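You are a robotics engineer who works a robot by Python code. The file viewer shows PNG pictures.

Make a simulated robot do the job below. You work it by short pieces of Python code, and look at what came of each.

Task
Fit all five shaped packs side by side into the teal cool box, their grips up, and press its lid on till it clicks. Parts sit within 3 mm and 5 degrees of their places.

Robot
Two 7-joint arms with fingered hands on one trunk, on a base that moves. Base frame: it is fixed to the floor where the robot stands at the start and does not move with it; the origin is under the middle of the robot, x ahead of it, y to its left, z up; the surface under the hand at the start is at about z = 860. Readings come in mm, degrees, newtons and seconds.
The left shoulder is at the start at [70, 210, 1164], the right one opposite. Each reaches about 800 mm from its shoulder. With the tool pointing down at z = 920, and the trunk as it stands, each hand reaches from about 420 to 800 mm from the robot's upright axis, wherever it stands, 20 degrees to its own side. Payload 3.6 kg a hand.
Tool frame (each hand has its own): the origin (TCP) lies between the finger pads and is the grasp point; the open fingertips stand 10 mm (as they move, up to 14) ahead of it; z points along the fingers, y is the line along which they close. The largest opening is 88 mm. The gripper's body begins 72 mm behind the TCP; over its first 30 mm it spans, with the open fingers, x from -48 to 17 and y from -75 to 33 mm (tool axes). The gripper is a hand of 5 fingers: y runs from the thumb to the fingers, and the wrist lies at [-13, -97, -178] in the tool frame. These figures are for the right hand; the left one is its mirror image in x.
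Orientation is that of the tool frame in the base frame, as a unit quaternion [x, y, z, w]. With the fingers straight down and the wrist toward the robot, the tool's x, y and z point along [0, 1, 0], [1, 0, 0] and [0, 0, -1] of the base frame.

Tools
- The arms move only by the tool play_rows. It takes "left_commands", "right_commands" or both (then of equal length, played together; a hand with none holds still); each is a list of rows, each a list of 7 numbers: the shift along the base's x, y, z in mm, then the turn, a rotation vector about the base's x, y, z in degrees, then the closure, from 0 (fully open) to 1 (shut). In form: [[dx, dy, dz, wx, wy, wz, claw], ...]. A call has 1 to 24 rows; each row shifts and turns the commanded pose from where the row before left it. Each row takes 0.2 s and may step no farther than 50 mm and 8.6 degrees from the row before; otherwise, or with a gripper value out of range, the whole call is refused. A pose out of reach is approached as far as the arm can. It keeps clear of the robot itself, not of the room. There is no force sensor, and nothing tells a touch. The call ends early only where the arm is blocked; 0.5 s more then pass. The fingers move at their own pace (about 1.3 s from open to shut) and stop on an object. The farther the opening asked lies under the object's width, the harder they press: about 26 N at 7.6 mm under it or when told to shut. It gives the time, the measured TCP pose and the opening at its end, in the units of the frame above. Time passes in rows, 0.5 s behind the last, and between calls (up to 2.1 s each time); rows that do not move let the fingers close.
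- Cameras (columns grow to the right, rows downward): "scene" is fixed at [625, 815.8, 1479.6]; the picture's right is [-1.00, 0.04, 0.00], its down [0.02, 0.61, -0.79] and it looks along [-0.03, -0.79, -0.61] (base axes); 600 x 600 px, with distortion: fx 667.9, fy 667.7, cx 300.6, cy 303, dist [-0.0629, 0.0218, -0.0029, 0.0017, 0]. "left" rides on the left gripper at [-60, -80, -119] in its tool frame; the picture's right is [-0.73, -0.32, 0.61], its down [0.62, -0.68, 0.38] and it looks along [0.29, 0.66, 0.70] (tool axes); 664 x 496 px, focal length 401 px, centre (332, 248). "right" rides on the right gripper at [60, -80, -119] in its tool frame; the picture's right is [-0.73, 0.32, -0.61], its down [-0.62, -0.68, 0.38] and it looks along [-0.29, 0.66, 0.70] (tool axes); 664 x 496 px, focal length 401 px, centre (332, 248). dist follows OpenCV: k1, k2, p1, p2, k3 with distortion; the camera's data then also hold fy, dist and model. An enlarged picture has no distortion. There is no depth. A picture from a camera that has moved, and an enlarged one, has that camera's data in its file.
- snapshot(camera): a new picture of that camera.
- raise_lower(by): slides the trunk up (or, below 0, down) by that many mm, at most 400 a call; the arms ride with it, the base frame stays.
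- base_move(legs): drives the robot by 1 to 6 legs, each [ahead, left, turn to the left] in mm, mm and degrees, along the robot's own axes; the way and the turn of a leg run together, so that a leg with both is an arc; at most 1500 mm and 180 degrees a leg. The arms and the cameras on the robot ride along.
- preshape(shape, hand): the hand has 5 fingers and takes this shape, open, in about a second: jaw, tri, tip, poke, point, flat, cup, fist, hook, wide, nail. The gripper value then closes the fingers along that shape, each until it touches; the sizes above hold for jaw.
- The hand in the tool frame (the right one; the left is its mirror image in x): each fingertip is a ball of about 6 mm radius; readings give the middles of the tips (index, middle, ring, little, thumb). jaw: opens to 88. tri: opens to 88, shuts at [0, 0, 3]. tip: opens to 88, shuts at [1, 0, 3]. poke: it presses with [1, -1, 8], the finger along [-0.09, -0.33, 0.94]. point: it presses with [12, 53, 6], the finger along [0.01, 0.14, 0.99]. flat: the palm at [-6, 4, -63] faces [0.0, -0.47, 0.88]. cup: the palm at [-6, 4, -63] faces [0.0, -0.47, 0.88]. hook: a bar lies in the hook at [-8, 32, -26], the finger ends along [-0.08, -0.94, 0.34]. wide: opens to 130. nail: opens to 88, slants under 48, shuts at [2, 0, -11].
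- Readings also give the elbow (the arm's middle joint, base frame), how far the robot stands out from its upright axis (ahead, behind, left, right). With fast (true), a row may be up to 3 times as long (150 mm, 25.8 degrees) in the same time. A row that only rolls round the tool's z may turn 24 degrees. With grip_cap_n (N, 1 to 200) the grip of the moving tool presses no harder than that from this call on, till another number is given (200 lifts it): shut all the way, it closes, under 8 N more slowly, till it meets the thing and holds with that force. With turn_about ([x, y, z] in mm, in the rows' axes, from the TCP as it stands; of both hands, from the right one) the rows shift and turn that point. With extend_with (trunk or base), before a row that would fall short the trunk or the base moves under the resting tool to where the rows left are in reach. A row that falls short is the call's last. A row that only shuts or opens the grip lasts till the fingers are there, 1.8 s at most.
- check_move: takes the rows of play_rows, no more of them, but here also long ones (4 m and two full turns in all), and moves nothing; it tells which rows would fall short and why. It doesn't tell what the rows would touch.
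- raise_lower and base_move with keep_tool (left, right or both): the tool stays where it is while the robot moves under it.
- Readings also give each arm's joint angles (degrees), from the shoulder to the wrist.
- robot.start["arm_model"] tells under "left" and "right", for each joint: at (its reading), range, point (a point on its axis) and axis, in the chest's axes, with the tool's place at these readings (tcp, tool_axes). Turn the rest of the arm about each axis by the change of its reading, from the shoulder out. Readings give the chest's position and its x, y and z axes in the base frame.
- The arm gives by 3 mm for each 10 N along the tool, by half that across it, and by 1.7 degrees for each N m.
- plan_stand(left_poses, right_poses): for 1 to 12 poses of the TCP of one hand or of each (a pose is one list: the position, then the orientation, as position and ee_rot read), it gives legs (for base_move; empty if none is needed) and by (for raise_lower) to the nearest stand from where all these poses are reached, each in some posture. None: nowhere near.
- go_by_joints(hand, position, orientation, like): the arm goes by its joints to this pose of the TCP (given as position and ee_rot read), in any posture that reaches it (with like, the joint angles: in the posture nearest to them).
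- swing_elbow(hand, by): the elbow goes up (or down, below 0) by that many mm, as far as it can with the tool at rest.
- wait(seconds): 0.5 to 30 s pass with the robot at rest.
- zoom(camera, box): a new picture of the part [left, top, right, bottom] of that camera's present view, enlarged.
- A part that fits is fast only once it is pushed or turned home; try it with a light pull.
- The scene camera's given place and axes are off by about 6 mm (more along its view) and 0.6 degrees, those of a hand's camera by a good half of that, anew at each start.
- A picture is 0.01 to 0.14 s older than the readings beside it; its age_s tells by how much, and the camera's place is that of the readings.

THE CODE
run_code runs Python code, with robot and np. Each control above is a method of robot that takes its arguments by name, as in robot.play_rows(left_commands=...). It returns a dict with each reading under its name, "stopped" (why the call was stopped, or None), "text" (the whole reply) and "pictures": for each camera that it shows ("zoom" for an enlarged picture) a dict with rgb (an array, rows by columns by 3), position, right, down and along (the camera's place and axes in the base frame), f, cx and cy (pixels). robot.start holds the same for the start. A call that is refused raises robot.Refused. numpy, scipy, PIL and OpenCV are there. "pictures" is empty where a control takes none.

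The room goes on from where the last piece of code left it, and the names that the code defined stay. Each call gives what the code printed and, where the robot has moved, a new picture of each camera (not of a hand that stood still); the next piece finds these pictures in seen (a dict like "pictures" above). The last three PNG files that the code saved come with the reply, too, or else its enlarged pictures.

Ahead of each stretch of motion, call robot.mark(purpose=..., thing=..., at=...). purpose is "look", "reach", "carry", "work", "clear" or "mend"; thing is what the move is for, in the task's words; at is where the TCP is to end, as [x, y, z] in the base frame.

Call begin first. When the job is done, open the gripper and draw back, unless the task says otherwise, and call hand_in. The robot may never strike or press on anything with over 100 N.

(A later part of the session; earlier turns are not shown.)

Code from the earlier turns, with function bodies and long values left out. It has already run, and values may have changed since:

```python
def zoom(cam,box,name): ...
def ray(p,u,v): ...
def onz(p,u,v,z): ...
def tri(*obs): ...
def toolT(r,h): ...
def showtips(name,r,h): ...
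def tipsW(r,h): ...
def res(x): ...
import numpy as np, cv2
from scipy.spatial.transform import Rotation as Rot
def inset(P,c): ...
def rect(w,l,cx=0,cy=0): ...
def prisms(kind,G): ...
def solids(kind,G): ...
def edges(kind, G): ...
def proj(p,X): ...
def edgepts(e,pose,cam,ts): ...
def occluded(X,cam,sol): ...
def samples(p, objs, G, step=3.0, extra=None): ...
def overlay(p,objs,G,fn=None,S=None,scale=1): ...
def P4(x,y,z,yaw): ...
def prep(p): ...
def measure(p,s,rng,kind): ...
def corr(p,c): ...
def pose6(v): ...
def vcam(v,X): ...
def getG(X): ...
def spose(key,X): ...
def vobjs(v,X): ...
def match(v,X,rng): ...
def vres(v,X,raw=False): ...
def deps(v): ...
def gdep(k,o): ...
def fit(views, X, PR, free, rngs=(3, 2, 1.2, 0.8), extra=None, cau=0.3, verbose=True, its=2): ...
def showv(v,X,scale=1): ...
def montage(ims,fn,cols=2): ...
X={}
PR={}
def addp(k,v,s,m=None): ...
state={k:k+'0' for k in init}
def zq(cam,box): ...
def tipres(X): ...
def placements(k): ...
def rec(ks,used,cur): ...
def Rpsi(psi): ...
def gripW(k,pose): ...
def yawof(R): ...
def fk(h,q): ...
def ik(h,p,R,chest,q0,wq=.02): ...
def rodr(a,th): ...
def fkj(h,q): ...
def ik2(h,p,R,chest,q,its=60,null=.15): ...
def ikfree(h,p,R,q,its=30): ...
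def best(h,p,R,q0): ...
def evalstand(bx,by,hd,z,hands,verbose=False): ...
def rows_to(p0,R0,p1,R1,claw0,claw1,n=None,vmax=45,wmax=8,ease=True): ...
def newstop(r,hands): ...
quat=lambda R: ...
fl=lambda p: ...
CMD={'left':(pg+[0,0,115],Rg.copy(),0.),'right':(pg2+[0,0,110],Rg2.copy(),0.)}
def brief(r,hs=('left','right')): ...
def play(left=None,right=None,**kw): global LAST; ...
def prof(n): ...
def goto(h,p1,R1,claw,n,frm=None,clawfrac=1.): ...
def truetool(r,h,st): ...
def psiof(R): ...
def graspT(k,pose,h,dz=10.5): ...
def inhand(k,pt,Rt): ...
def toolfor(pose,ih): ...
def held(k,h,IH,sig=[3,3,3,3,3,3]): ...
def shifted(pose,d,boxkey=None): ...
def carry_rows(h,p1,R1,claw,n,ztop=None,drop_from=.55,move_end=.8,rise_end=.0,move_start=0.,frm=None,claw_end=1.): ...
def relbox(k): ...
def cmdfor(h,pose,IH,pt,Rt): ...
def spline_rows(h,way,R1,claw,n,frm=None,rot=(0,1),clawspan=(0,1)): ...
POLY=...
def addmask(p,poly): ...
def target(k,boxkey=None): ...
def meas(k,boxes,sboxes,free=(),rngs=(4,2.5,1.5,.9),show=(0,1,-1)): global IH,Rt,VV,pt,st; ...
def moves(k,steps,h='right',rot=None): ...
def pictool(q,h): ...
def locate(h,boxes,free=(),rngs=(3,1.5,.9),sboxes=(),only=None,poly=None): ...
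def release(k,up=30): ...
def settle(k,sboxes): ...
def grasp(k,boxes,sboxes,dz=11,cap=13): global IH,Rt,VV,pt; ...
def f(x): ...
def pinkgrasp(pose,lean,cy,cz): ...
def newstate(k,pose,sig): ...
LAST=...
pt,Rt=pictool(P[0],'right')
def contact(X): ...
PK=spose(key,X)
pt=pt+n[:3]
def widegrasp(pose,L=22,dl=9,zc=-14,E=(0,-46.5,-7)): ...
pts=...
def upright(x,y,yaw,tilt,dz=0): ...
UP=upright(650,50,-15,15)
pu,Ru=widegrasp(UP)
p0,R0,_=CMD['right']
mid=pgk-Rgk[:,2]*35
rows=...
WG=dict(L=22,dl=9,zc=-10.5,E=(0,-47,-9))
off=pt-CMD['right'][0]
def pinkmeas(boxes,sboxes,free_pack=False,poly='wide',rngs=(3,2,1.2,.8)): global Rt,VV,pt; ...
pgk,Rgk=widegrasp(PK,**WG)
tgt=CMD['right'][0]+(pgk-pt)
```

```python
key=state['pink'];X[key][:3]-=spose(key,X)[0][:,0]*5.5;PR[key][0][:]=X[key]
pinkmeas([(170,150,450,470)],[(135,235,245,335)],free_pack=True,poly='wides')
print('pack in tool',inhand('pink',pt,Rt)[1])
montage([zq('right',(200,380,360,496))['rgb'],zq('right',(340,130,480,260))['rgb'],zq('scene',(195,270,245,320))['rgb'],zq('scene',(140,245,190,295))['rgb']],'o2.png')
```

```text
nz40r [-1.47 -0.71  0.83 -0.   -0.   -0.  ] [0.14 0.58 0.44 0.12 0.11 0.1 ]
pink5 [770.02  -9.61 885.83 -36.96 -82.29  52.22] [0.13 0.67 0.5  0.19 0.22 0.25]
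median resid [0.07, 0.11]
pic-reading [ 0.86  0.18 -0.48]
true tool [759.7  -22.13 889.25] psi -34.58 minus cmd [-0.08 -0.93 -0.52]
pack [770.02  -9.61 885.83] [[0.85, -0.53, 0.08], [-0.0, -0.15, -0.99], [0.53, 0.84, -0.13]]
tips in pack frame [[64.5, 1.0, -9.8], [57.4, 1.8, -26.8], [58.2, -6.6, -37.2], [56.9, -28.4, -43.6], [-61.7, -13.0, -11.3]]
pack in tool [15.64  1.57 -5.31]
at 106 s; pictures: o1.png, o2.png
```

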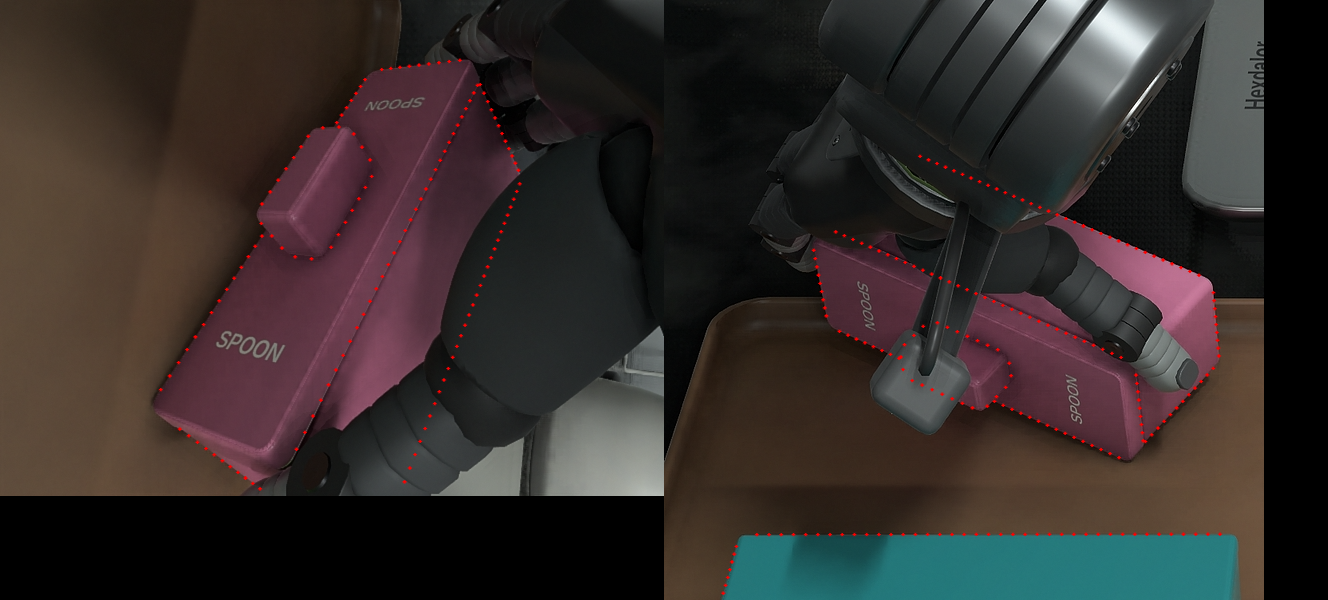

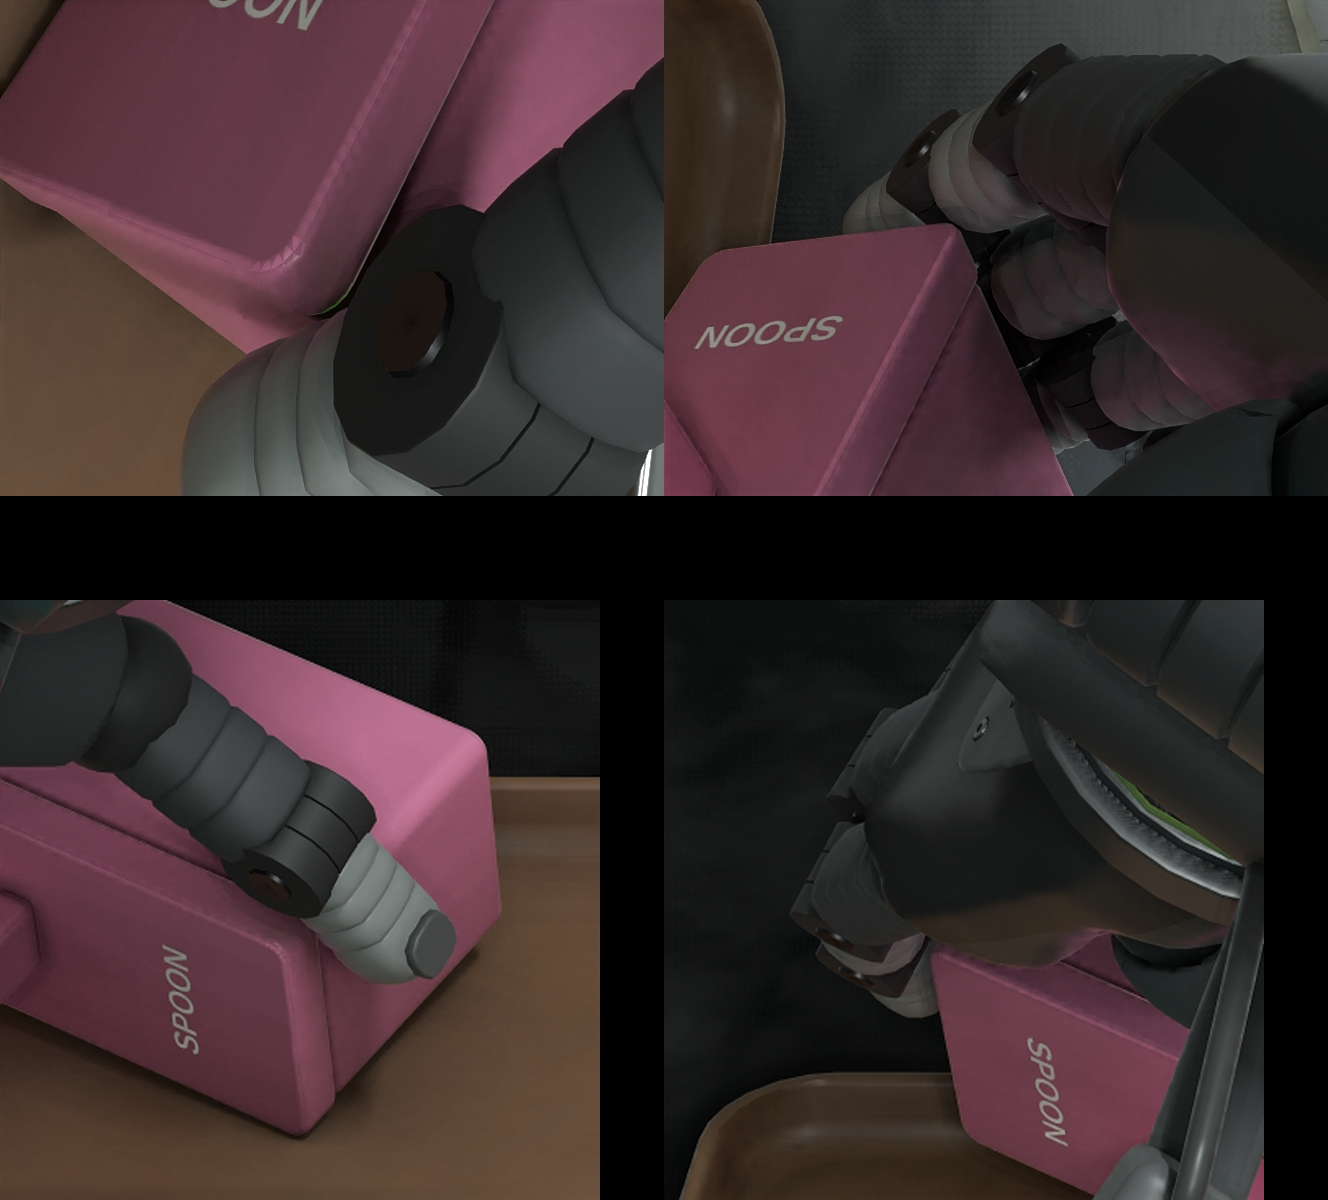

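```python
IH=inhand('pink',pt,Rt)
r=play(right=goto('right',CMD['right'][0]+[0,0,10],CMD['right'][1],1,4),grip_cap_n=7)
key=held('pink','right',IH)
pinkmeas([(170,150,450,470)],[(135,230,245,330)],free_pack=True,poly='wides')
print('pack in tool',inhand('pink',pt,Rt)[1],IH[1])
```

```text
t 107.2 stopped None chest [177.3, 279.7, 1163.4]
right [759.1 -21.6 898.4] psi -34.40 z axis [-18.54 -22.49] open 108.6 cmd [759.77 -21.2  899.77] q [108.9, 22.1, -143.5, 80.1, 78.5, -73.4, 82.6] el [526.2, -32.3, 1234.4]
   tips [[4.8, 62.1, -7.1], [-10.4, 58.5, -0.7], [-23.5, 57.7, -3.9], [-37.0, 52.7, -18.9], [1.1, -59.0, -4.0]]
nz41r [-1.46 -0.11  0.18 -0.   -0.02 -0.04] [0.14 0.58 0.43 0.12 0.11 0.1 ]
pink6 [769.75 -10.41 893.6  -37.88 -81.03  53.08] [0.13 0.64 0.48 0.19 0.22 0.24]
median resid [0.11, 0.11]
pic-reading [ 1.38 -0.88 -0.18]
true tool [759.02 -22.59 898.41] psi -34.50 minus cmd [-0.75 -1.38 -1.36]
pack [769.75 -10.41 893.6 ] [[0.84, -0.54, 0.08], [0.0, -0.14, -0.99], [0.54, 0.83, -0.12]]
tips in pack frame [[60.2, 1.0, -10.2], [56.4, 0.2, -26.7], [56.6, -8.0, -37.4], [54.1, -27.6, -43.7], [-60.0, -14.3, -13.0]]
pack in tool [16.26  2.2  -4.12] [15.64  1.57 -5.31]
at 107 s; pictures: scene, right, o1.png
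```

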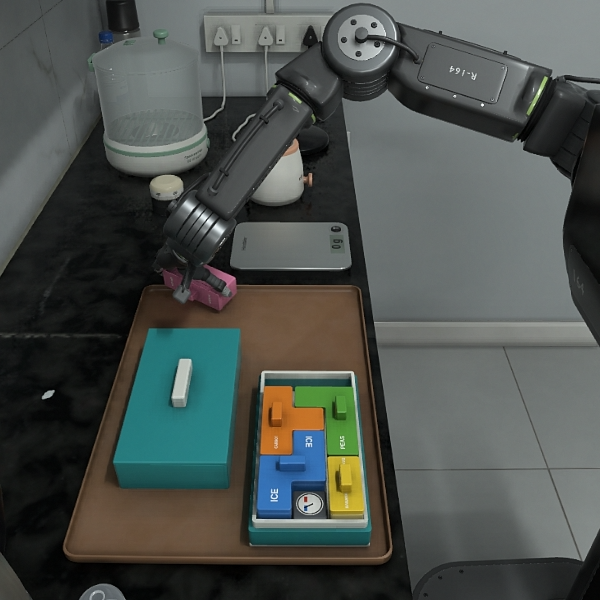

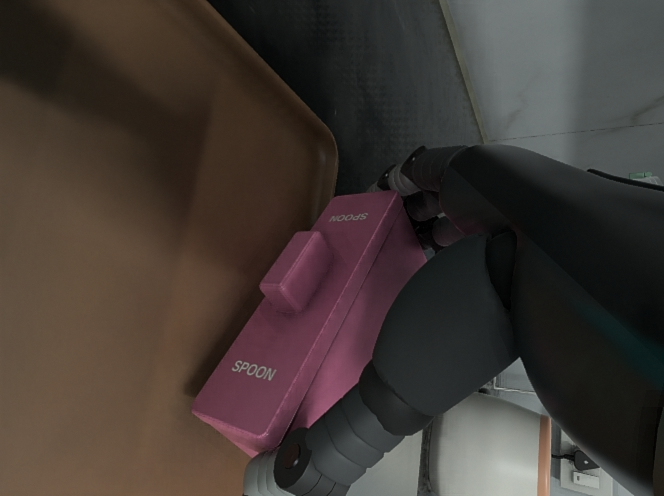

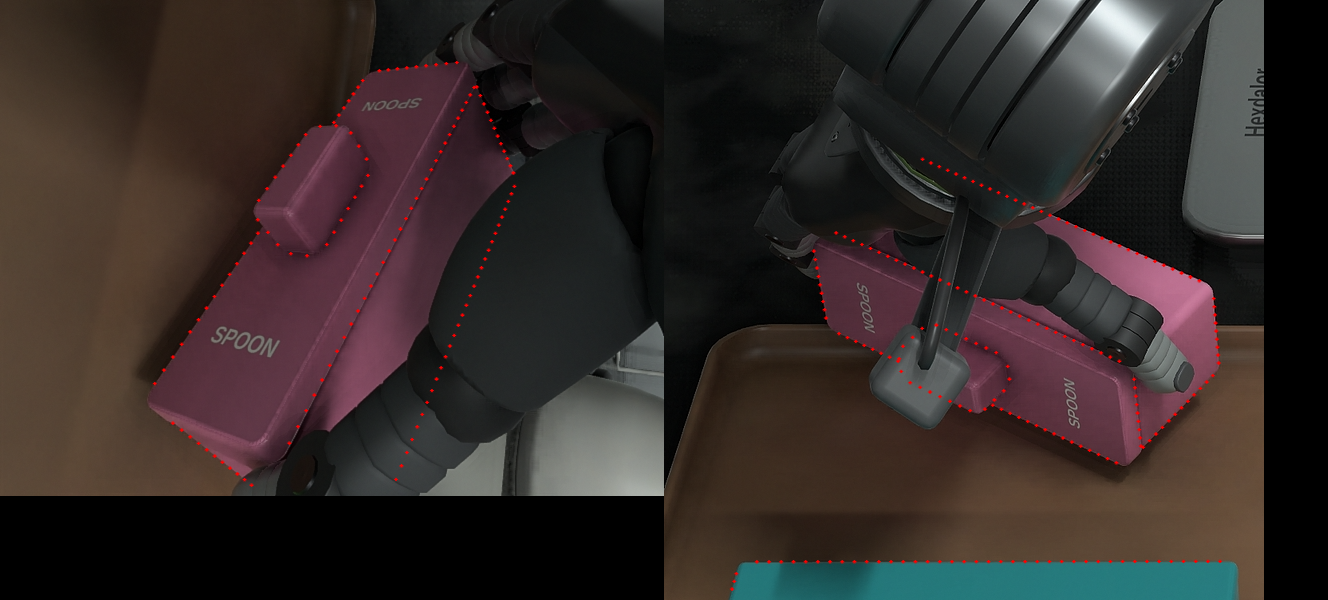

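```python
IH=inhand('pink',pt,Rt);R0p,t0p=spose(state['pink'],X)
CORN=np.array([(x,y,z) for x in(-53.4,53.4) for y in(-17.4,17.4) for z in(0,-44)])
cen=np.array([0,0,-22.]);c0_=t0p+R0p@cen
UP=upright(655,52,-20,11);c1_=UP[1]+UP[0]@cen
w=Rot.from_matrix(UP[0]@R0p.T).as_rotvec();print(np.degrees(np.linalg.norm(w)))
sm=lambda s:(lambda u:.5*u+.5*u*u*(3-2*u))(np.clip(s,0,1))
N=19;rows=[];frm=CMD['right'];hp=[np.array(v) for v in LAST['right_fingertips']]+[np.array(v) for v in[(-36,8,-10),(-48,45,-50),(-48,0,-72),(60,-80,-119)]]
for i in range(1,N+1):
    s=i/N;f=sm(s/.7);g=sm((s-.2)/.8);R=Rot.from_rotvec(w*g).as_matrix()@R0p;c=c0_+(c1_-c0_)*f
    low=((CORN-cen)@R.T)[:,2].min();c[2]=865.6-low+(8 if s<.8 else 8-3*(s-.8)/.2)
    pose=(R,c-R@cen);p,Rr=cmdfor('right',pose,IH,pt,Rt);rows+=rows_to(frm[0],frm[1],p,Rr,1,1,n=1);frm=(p,Rr,1)
    ptool,Rtool=toolfor(pose,IH);H=np.array(hp)@Rtool.T+ptool
    print(i,c.round(),'hand z',H[:,2].round(),'cam',H[-1].round(),'knuckle',H[-3].round())
A=np.array(rows);print(np.linalg.norm(A[:,:3],axis=1).max(),np.linalg.norm(A[:,3:6],axis=1).max())
c=robot.check_move(right_commands=rows+[[0,0,-5,0,0,0,1]]);print(c['text'])
```

```text
87.24540681389941
1 [753. -26. 898.] hand z [900. 903. 912. 932. 906. 926. 965. 986. 976.] cam [755. 116. 976.] knuckle [785. -60. 965.]
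2 [746. -21. 898.] hand z [900. 903. 912. 932. 906. 926. 965. 986. 976.] cam [749. 120. 976.] knuckle [779. -56. 965.]
3 [739. -16. 898.] hand z [900. 903. 912. 932. 906. 926. 965. 986. 976.] cam [741. 125. 976.] knuckle [771. -51. 965.]
4 [730. -11. 897.] hand z [900. 902. 912. 932. 906. 926. 964. 986. 977.] cam [732. 130. 977.] knuckle [762. -46. 964.]
5 [721.  -5. 896.] hand z [898. 900. 908. 928. 905. 923. 961. 984. 983.] cam [719. 131. 983.] knuckle [751. -43. 961.]
6 [711.   2. 895.] hand z [898. 898. 906. 925. 906. 920. 958. 982. 992.] cam [704. 131. 992.] knuckle [740. -41. 958.]
7 [701.   8. 896.] hand z [ 899.  898.  905.  923.  909.  919.  957.  982. 1003.] cam [ 689.  128. 1003.] knuckle [728. -40. 957.]
8 [691.  14. 897.] hand z [ 901.  898.  903.  921.  911.  917.  954.  981. 1015.] cam [ 672.  124. 1015.] knuckle [717. -39. 954.]
9 [681.  21. 898.] hand z [ 903.  898.  902.  918.  914.  915.  951.  978. 1026.] cam [ 655.  117. 1026.] knuckle [706. -38. 951.]
10 [672.  26. 899.] hand z [ 904.  898.  900.  915.  916.  912.  946.  974. 1035.] cam [ 638.  108. 1035.] knuckle [695. -37. 946.]
11 [664.  32. 900.] hand z [ 906.  897.  898.  911.  917.  908.  941.  968. 1042.] cam [ 622.   97. 1042.] knuckle [686. -36. 941.]
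12 [657.  36. 901.] hand z [ 908.  898.  897.  908.  919.  905.  936.  962. 1047.] cam [ 606.   84. 1047.] knuckle [679. -35. 936.]
13 [652.  39. 902.] hand z [ 909.  898.  896.  904.  919.  902.  929.  954. 1050.] cam [ 593.   70. 1050.] knuckle [674. -35. 929.]
14 [651.  40. 902.] hand z [ 910.  898.  894.  900.  919.  898.  922.  946. 1049.] cam [ 584.   54. 1049.] knuckle [673. -36. 922.]
15 [651.  40. 902.] hand z [ 911.  897.  892.  896.  918.  894.  915.  937. 1046.] cam [ 578.   38. 1046.] knuckle [673. -38. 915.]
16 [651.  40. 901.] hand z [ 910.  896.  889.  891.  915.  889.  907.  927. 1041.] cam [ 572.   23. 1041.] knuckle [674. -38. 907.]
17 [651.  40. 899.] hand z [ 909.  894.  887.  887.  913.  885.  900.  918. 1034.] cam [ 567.   11. 1034.] knuckle [675. -38. 900.]
18 [651.  40. 897.] hand z [ 908.  892.  884.  883.  910.  881.  894.  909. 1028.] cam [ 564.    0. 1028.] knuckle [676. -38. 894.]
19 [651.  40. 896.] hand z [ 907.  891.  882.  879.  907.  877.  888.  903. 1021.] cam [ 561.   -7. 1021.] knuckle [677. -37. 888.]
12.109983916827332 7.167830580130299
every row is in reach
right fingertips at the last pose, as now bent (base frame): [[710.0, 23.0, 903.0], [705.0, 21.0, 887.0], [701.0, 11.0, 878.0], [692.0, -7.0, 875.0], [591.0, 50.0, 902.0]]
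at 107 s; pictures: scene
```

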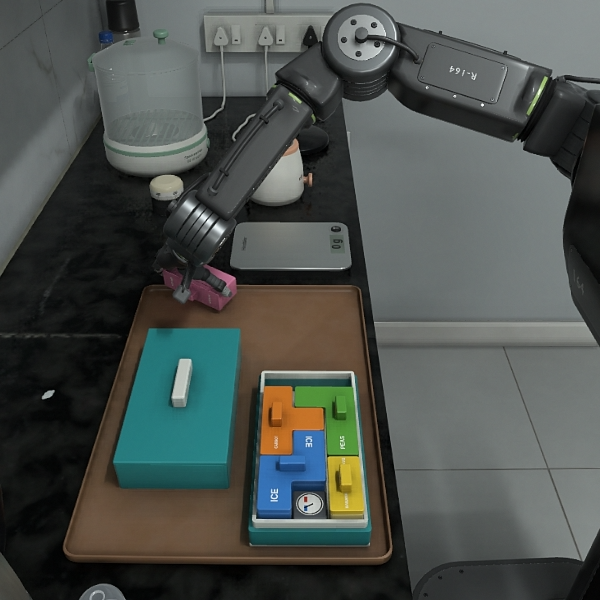

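```python
rows=[[r_[0]-3/19,r_[1]+8/19]+r_[2:] for r_ in rows]
robot.mark(purpose='mend',thing='pink spoon pack',at=fl(CMD['right'][0]+np.array(rows)[:,:3].sum(0)+[0,0,-5]))
r=play(right=rows,grip_cap_n=7)
key=held('pink','right',IH)
pinkmeas([(170,150,450,470)],[(215,245,335,365)],free_pack=True,poly='wides',rngs=(4,3,2,1.2,.8))
print('pack in tool',inhand('pink',pt,Rt)[1],IH[1])
R,t=spose(state['pink'],X);print((CORN@R.T+t)[1::2])
```

```text
t 112.3 stopped None chest [174.8, 277.6, 1166.3]
right [645.6  48.6 901.2] psi -12.67 z axis [ 8.97 46.21] open 108.1 cmd [645.88  48.54 902.84] q [68.0, 81.4, -100.2, 118.4, 8.5, -5.9, 134.0] el [311.2, -231.3, 1135.0]
   tips [[4.9, 61.7, -7.1], [-8.5, 58.7, 0.6], [-22.6, 57.2, -2.9], [-37.0, 52.7, -18.9], [1.1, -59.0, -4.0]]
nz42r [-0.37  0.9   0.56  0.04 -0.04  0.05] [0.23 0.33 0.26 0.09 0.1  0.07]
pink7 [650.3   54.03 916.03 -19.46 -11.34   4.29] [0.07 0.28 0.2  0.16 0.23 0.14]
median resid [0.33, 0.1]
pic-reading [ 1.18 -1.41 -0.92]
true tool [646.42  48.09 900.84] psi -12.50 minus cmd [ 0.53 -0.46 -2.  ]
pack [650.3   54.03 916.03] [[0.94, -0.33, -0.0], [0.33, 0.92, -0.21], [0.07, 0.2, 0.98]]
tips in pack frame [[60.3, -0.3, -9.8], [56.9, 1.2, -25.1], [56.3, -7.7, -36.7], [54.4, -28.4, -43.7], [-59.7, -14.3, -13.1]]
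pack in tool [16.35  1.86 -3.25] [16.26  2.2  -4.12]
[[591.04  47.17 876.91]
 [602.36  79.26 869.6 ]
 [691.71  11.53 876.42]
 [703.04  43.62 869.12]]
at 112 s; pictures: scene, right, o1.png
```

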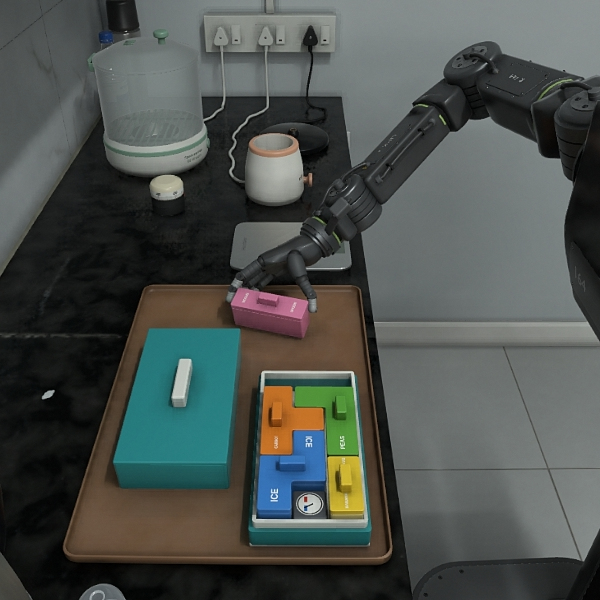

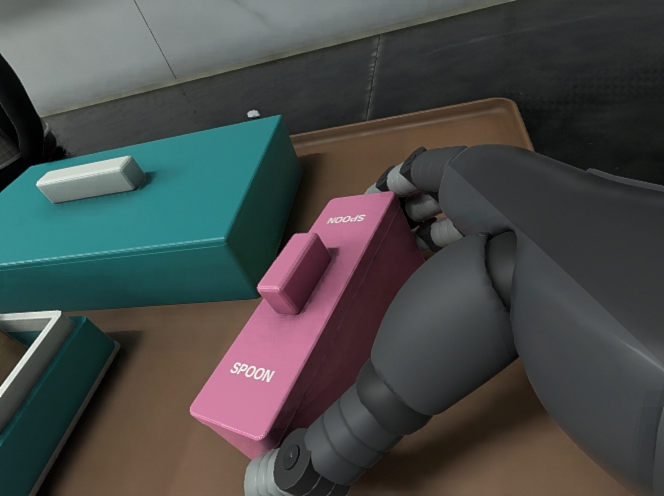

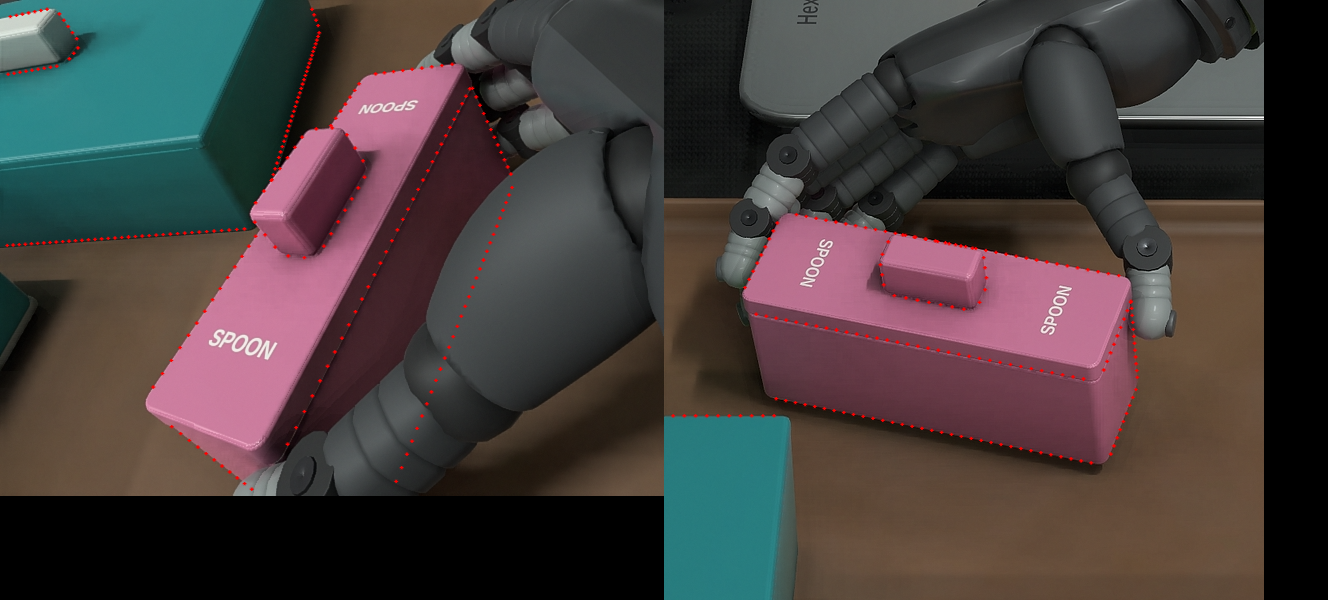

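```python
p0,R0,_=CMD['right'];p1=p0+[0,0,-3.6];p2=p1-R0[:,2]*40+[0,0,12]
pg,Rg=graspT('pink',P4(648,47,909.6,-19.5),'right')
test=rows_to(p0,R0,p2,R0,0,0,n=2)+rows_to(p2,R0,pg+[0,0,45],Rg,0,0,n=14)+[[0,0,-45,0,0,0,.65],[0,0,70,0,0,0,1]]+rows_to(pg+[0,0,70],Rg,np.array([602,208,990.]),Rpsi(88),1,1,n=4)+[[0,0,-62,0,0,0,1]]
print(robot.check_move(right_commands=test)['text'])
r=play(right=goto('right',p1,R0,1,2)+[[0,0,0,0,0,0,0]]+goto('right',p2,R0,0,5,frm=(p1,R0,0)))
```

```text
every row is in reach
right fingertips at the last pose, as now bent (base frame): [[599.0, 269.0, 934.0], [613.0, 265.0, 927.0], [627.0, 263.0, 930.0], [641.0, 259.0, 946.0], [599.0, 148.0, 931.0]]
t 116.9 stopped None chest [175.1, 277.8, 1164.9]
right [641.   16.3 933.3] psi -12.67 z axis [ 8.97 46.21] open 129.5 cmd [639.73  16.17 933.91] q [-15.3, 72.2, -0.4, 119.4, 83.7, -24.6, 50.2] el [246.6, -226.1, 1064.8]
   tips [[4.6, 69.6, -11.6], [-9.3, 72.2, -11.7], [-23.8, 71.1, -14.3], [-39.3, 65.9, -32.6], [1.1, -70.8, -12.6]]
at 117 s; pictures: scene, right
```

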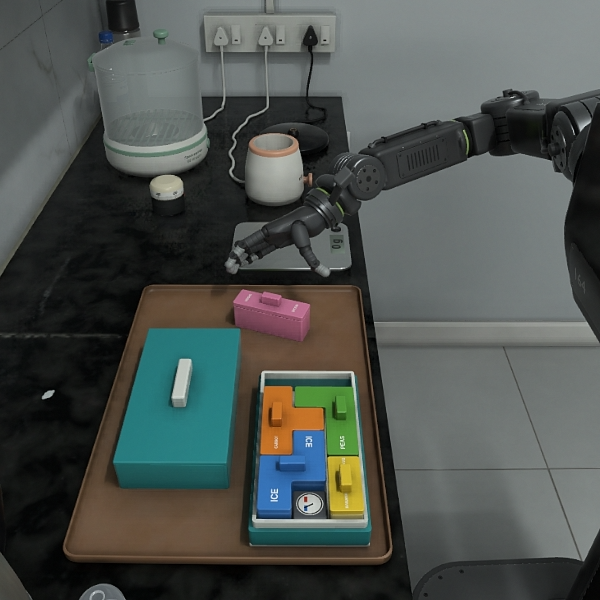

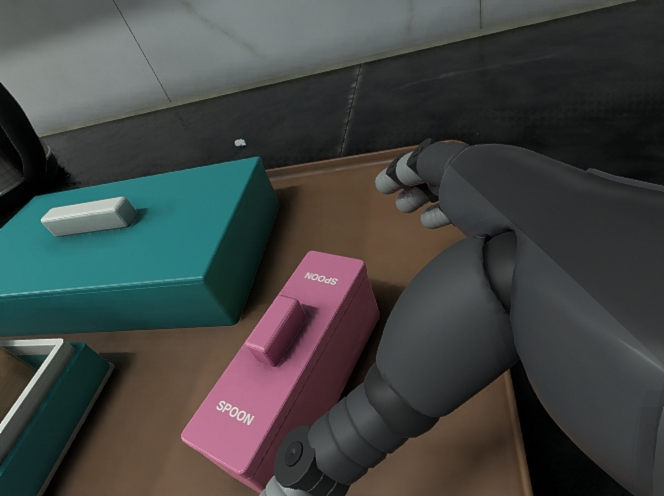

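```python
key=newstate('pink',P4(647,46,909.58,-19.5),[6,6,0,6,0,0])
V,st,pt,Rt=locate('right',[(160,230,420,496),(0,140,300,370)],free=[key],sboxes=[(220,265,325,370)],poly='wide',rngs=(5,3,1.5,.9))
montage([showv(V[0],X),showv(V[2],X)],'o1.png')
pg,Rg=graspT('pink',spose(key,X),'right',dz=10)
rows=carry_rows('right',pg+[0,0,52],Rg,0,16,ztop=972,rise_end=.35,move_start=.05,move_end=1,drop_from=.7)
A=np.array(rows);print(np.linalg.norm(A[:,:3],axis=1).max(),np.linalg.norm(A[:,3:6],axis=1).max())
p,R,_=CMD['right'];hp=np.array(LAST['right_fingertips'])
for w in rows:
    p=p+w[:3];R=Rot.from_rotvec(np.radians(w[3:6])).as_matrix()@R;print((hp@R.T+p)[:,2].min().round(),end=' ')
test=rows+[[0,0,-52,0,0,0,.65],[0,0,70,0,0,0,1]]+rows_to(pg+[0,0,70],Rg,np.array([602,208,990.]),Rpsi(88),1,1,n=4)+[[0,0,-62,0,0,0,1]]
print(robot.check_move(right_commands=test)['text'])
```

```text
nz43r [-1.11  0.52 -0.46 -0.02  0.01 -0.  ] [0.13 0.12 0.14 0.03 0.04 0.03]
pink8 [647.52  46.6  909.58 -21.83   0.     0.  ] [0.06 0.08 0.   0.12 0.   0.  ]
median resid [0.16, 0.13, 0.07]
pic-reading [ 0.02 -0.06 -0.47]
true tool [639.91  16.75 932.37] psi -12.57 minus cmd [ 0.19  0.58 -1.54]
9.144009102673056 8.50447236039056
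922.0 932.0 945.0 959.0 970.0 974.0 973.0 972.0 972.0 973.0 975.0 977.0 979.0 981.0 983.0 983.0 every row is in reach
right fingertips at the last pose, as now bent (base frame): [[599.0, 278.0, 939.0], [614.0, 279.0, 938.0], [627.0, 278.0, 941.0], [643.0, 272.0, 960.0], [598.0, 137.0, 940.0]]
at 117 s; pictures: scene, o1.png
```

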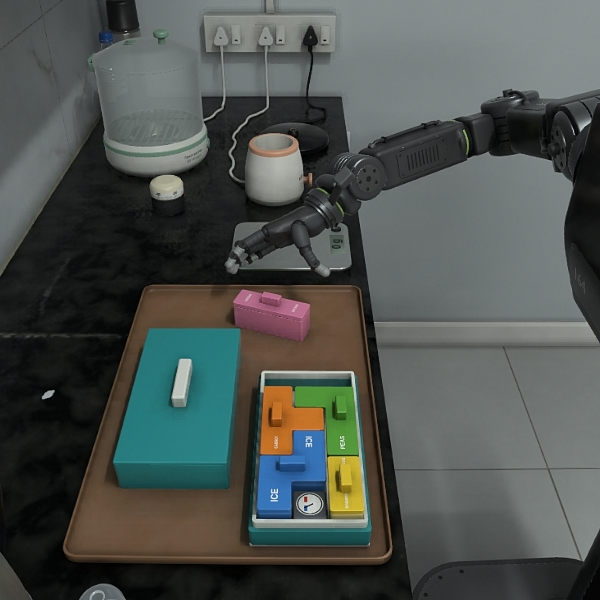

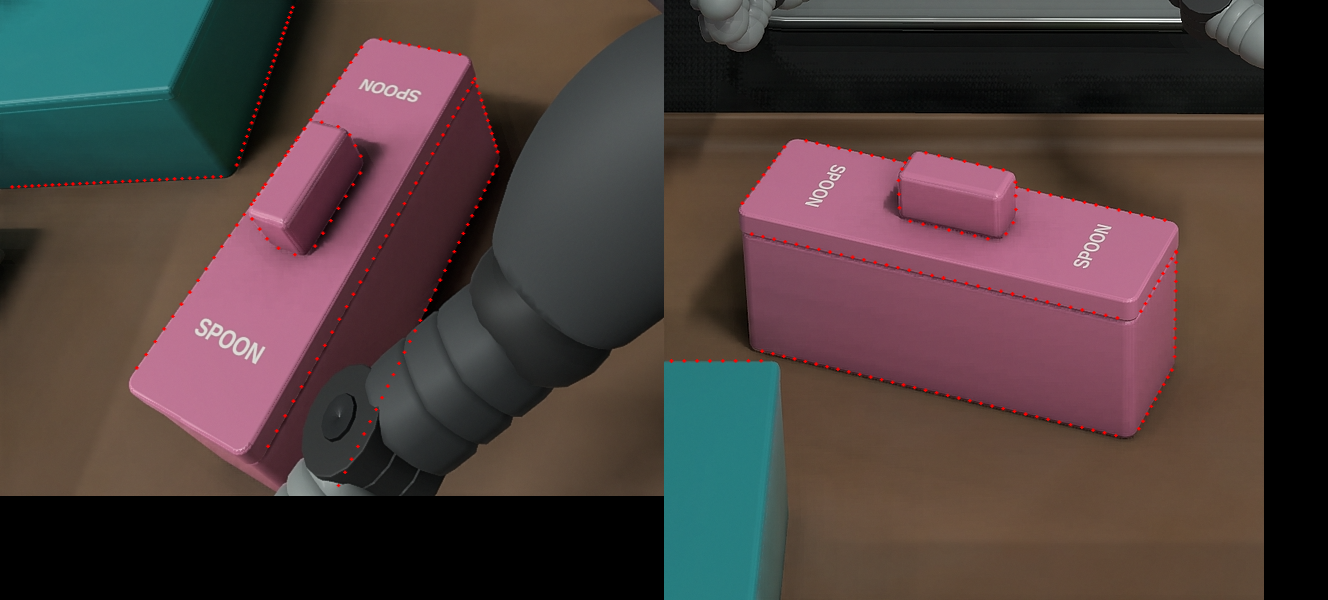

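```python
robot.mark(purpose='reach',thing='pink spoon pack',at=fl(pg))
rows=carry_rows('right',pg+[0,0,52],Rg,0,17,ztop=972,rise_end=.35,move_start=.05,move_end=1,drop_from=.7)
r=play(right=rows)
r=robot.preshape(shape='tri',hand='right');LAST=r
r=play(right=goto('right',pg+[0,0,22],Rg,.65,5,clawfrac=.8))
PB=[(120,200,400,430),(150,0,450,220)]
V,st,pt,Rt=locate('right',PB,sboxes=[])
montage([showv(v,X) for v in V],'o1.png')
```

```text
t 120.8 stopped None chest [175.6, 276.9, 1166.0]
right [647.5  46.3 970.2] psi 67.85 z axis [-0.09  0.13] open 129.5 cmd [647.52  46.6  971.58] q [50.9, 63.0, -44.1, 108.9, 95.9, -72.4, -31.1] el [379.6, -199.0, 1083.1]
   tips [[4.6, 69.6, -11.6], [-9.3, 72.2, -11.7], [-23.8, 71.1, -14.3], [-39.3, 65.9, -32.6], [1.1, -70.8, -12.6]]
t 123.4 stopped None chest [175.5, 276.8, 1165.5]
right [647.9  46.1 941. ] psi 67.85 z axis [-0.09  0.13] open 32.8 cmd [647.52  46.6  941.58] q [49.0, 63.5, -47.2, 108.2, 94.9, -68.2, -33.2] el [374.5, -200.4, 1076.6]
   tips [[6.3, 23.2, 3.0], [-7.7, 21.5, 3.0], [-20.7, -5.5, -47.2], [-30.1, -6.7, -51.7], [0.5, -21.2, 2.3]]
nz44r [ 0.08 -1.06 -0.53  0.06  0.1  -0.02] [0.14 0.1  0.17 0.04 0.04 0.03]
median resid [0.04, 0.09]
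pic-reading [1.45 0.57 0.67]
true tool [649.44  45.61 941.14] psi 67.79 minus cmd [ 1.92 -0.99 -0.44]
at 123 s; pictures: scene, right, o1.png
```

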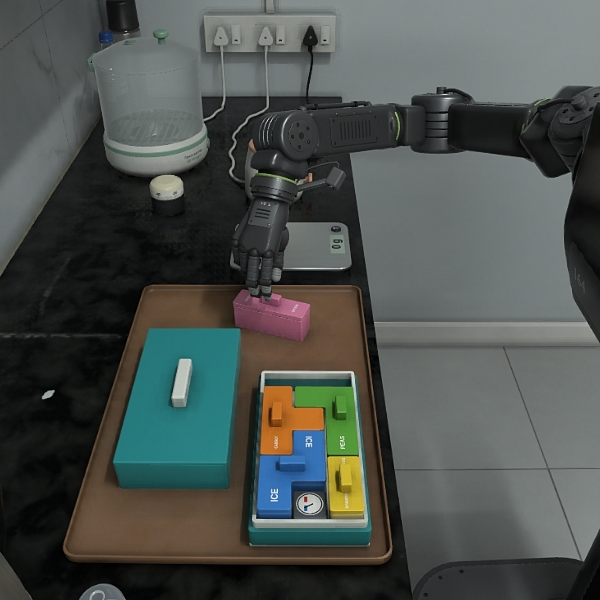

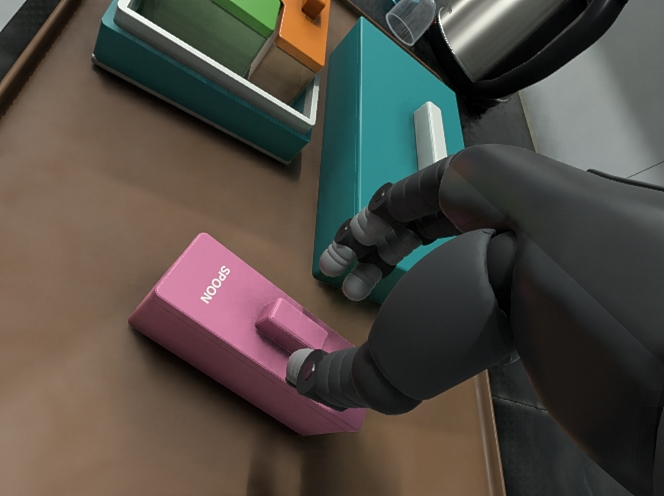

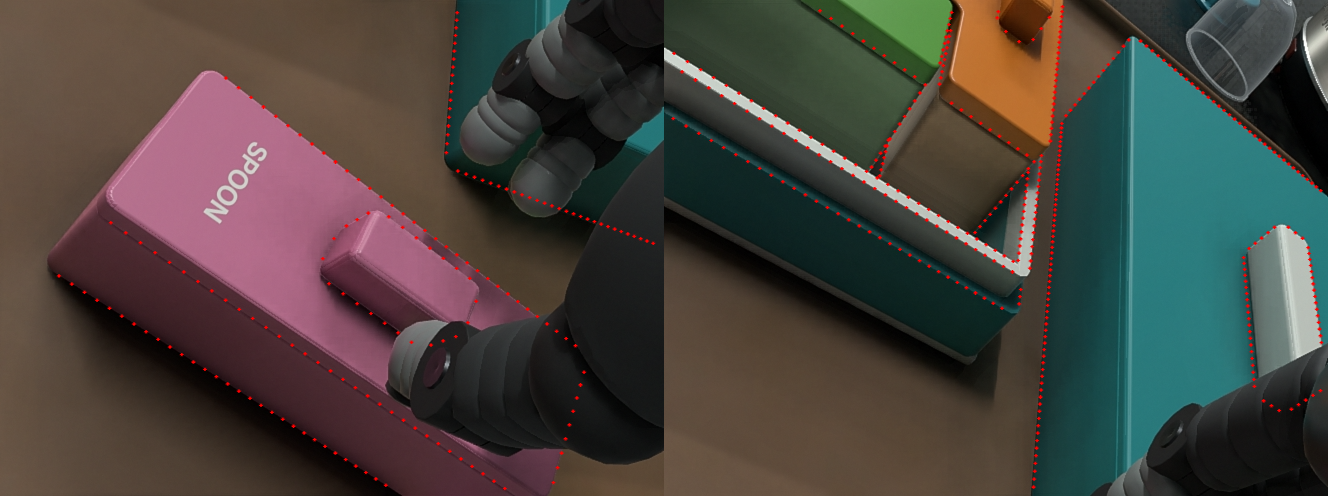

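```python
grasp('pink',PB,[(220,265,325,370)],dz=9.9,cap=9)
if 5.5<LAST['right_opening']<11:
    robot.mark(purpose='carry',thing='pink spoon pack',at=fl(toolfor(target('pink'),IH)[0]))
    r=play(right=goto('right',CMD['right'][0]+[0,0,12],CMD['right'][1],1,4))
    meas('pink',PB,[(220,260,325,365)],rngs=(3,1.5,.9),show=(0,-1))
```

```text
t 126.6 stopped None chest [175.4, 276.8, 1165.5]
right [645.2  47.7 919.1] psi 68.32 z axis [ 0.23 -0.04] open 8.8 cmd [645.86  48.24 919.92] q [46.2, 63.5, -47.9, 108.3, 93.5, -65.3, -35.0] el [370.5, -197.4, 1073.5]
   tips [[6.3, 9.9, 2.6], [-7.0, 9.1, 2.7], [-20.3, -5.8, -51.0], [-30.7, -7.1, -56.7], [0.1, -9.7, 2.0]]
nz45r [ 0.53 -0.58  0.23  0.03  0.15  0.06] [0.2  0.27 0.28 0.06 0.07 0.04]
pink9 [647.84  47.12 909.79 -21.59  -1.32   0.48] [0.09 0.2  0.13 0.18 0.29 0.15]
median resid [0.05, 0.09, 0.06]
pic-reading [ 0.92 -0.41 -0.02]
true tool [646.65  46.72 919.31] psi 68.32 minus cmd [ 0.79 -1.52 -0.62]
was [647.52  46.6  909.58] -21.82968928331782
in hand [-0.94  0.8   9.52]
t 127.9 stopped None chest [176.6, 277.3, 1166.6]
right [645.   47.4 931. ] psi 68.32 z axis [ 0.23 -0.04] open 8.7 cmd [645.86  48.24 931.92] q [47.3, 63.6, -47.3, 108.7, 94.1, -66.6, -34.1] el [375.0, -198.4, 1072.1]
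   tips [[6.3, 9.9, 2.6], [-7.0, 9.1, 2.7], [-22.0, -4.6, -55.3], [-31.0, -5.1, -58.9], [0.1, -9.7, 2.0]]
nz46r [ 0.68 -1.26 -0.52 -0.04  0.19 -0.  ] [0.18 0.24 0.26 0.06 0.06 0.05]
pink10 [648.19  47.9  920.93 -21.73  -1.2   -0.  ] [0.09 0.19 0.12 0.18 0.28 0.15]
median resid [0.08, 0.11, 0.07]
pic-reading [ 1.77  1.5  -0.51]
true tool [647.45  47.64 929.97] psi 68.31 minus cmd [ 1.59 -0.6  -1.95]
in hand [-0.57  0.51  9.04] change [ 0.36 -0.28 -0.48] [-0.38 -0.41  0.14]
pink off target [  51.33 -158.16    3.44] rot [ -1.18  -0.21 -19.98]
at 128 s; pictures: scene, right, o1.png
```

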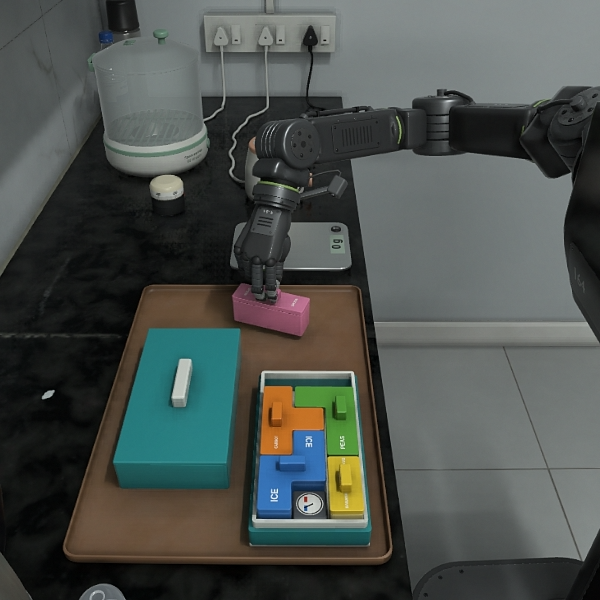

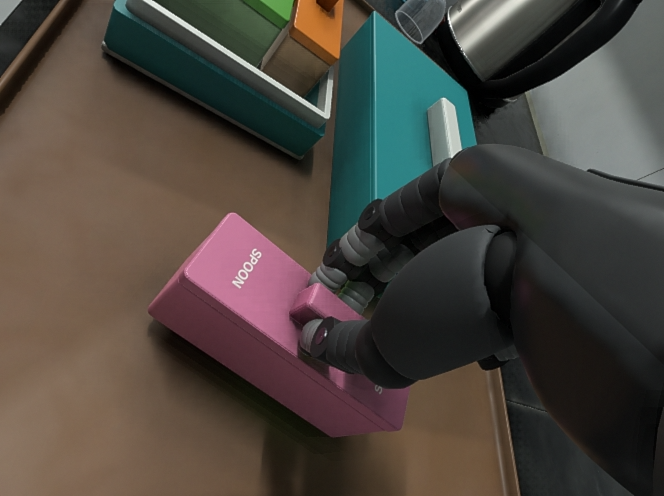

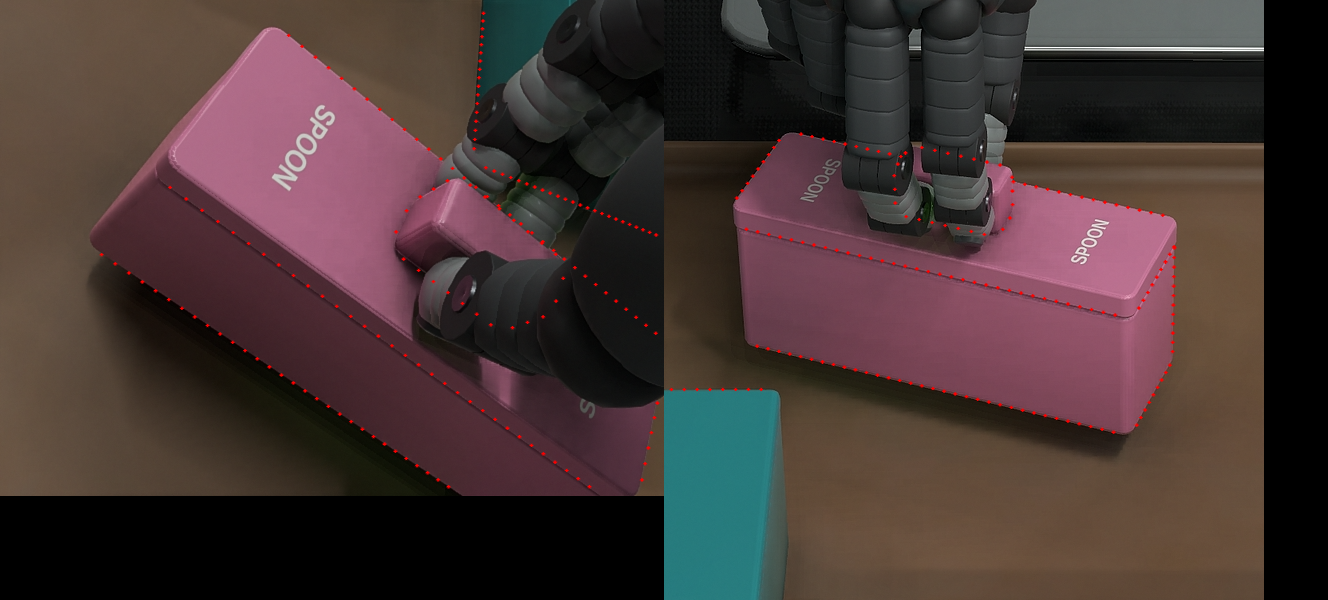

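```python
pp,Rp=cmdfor('right',shifted(target('pink'),[0,-6,38]),IH,pt,Rt);pp=pp+(pt-CMD['right'][0])*.4;print(pp,psiof(Rp))
rows=carry_rows('right',pp,Rp,1,15,ztop=pp[2]+5,rise_end=.4,move_start=.15,move_end=.97,drop_from=.8)
A=np.array(rows);print((CMD['right'][0]+np.cumsum(A[:,:3],0)).round().tolist())
c=robot.check_move(right_commands=rows+[[0,6,-38,0,0,0,1]]);print(c['text'])
if 'every row is in reach' in c['text']:
    r=play(right=rows)
    RB3=[(120,200,420,440),(130,40,420,270),(60,200,280,370),(260,360,480,496)]
    meas('pink',RB3,[(252,325,368,441)],rngs=(3,2,1.2,.8),show=(0,1,3,4))
```

```text
[600.05 201.25 965.69] 88.52974843216697
[[646.0, 48.0, 936.0], [646.0, 48.0, 943.0], [645.0, 52.0, 951.0], [642.0, 61.0, 960.0], [639.0, 72.0, 967.0], [635.0, 86.0, 971.0], [630.0, 102.0, 971.0], [625.0, 118.0, 971.0], [620.0, 135.0, 971.0], [615.0, 151.0, 971.0], [610.0, 166.0, 971.0], [606.0, 180.0, 971.0], [603.0, 191.0, 969.0], [601.0, 199.0, 967.0], [600.0, 201.0, 966.0]]
every row is in reach
right fingertips at the last pose, as now bent (base frame): [[593.0, 217.0, 924.0], [607.0, 216.0, 924.0], [621.0, 200.0, 982.0], [631.0, 200.0, 985.0], [600.0, 197.0, 925.0]]
t 132.1 stopped None chest [177.0, 278.5, 1165.8]
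right [600.7 199.4 963.3] psi 88.28 z axis [-0.21  1.38] open 9.2 cmd [600.05 201.25 965.69] q [65.0, 47.8, -64.5, 115.7, 94.5, -68.1, -26.9] el [453.9, -143.9, 1083.1]
   tips [[6.3, 9.9, 2.6], [-7.0, 9.1, 2.7], [-20.8, -4.0, -54.7], [-31.0, -5.1, -58.9], [1.2, -9.2, 2.0]]
nz47r [ 0.4  -0.57 -1.57  0.03  0.25 -0.12] [0.06 0.05 0.11 0.03 0.05 0.02]
pink11 [603.01 199.99 953.94  -2.47   1.46   1.39] [0.06 0.1  0.08 0.1  0.23 0.11]
median resid [0.07, 0.1, 0.09, 0.1, 0.09]
pic-reading [1.42 0.42 1.47]
true tool [602.52 199.25 963.2 ] psi 88.17 minus cmd [ 2.47 -2.   -2.49]
in hand [-0.55  0.54  9.27] change [0.03 0.03 0.23] [-1.19  1.3   0.62]
pink off target [ 1.52 -7.52 36.45] rot [ 1.45  1.4  -0.72]
at 132 s; pictures: scene, right, o1.png
```

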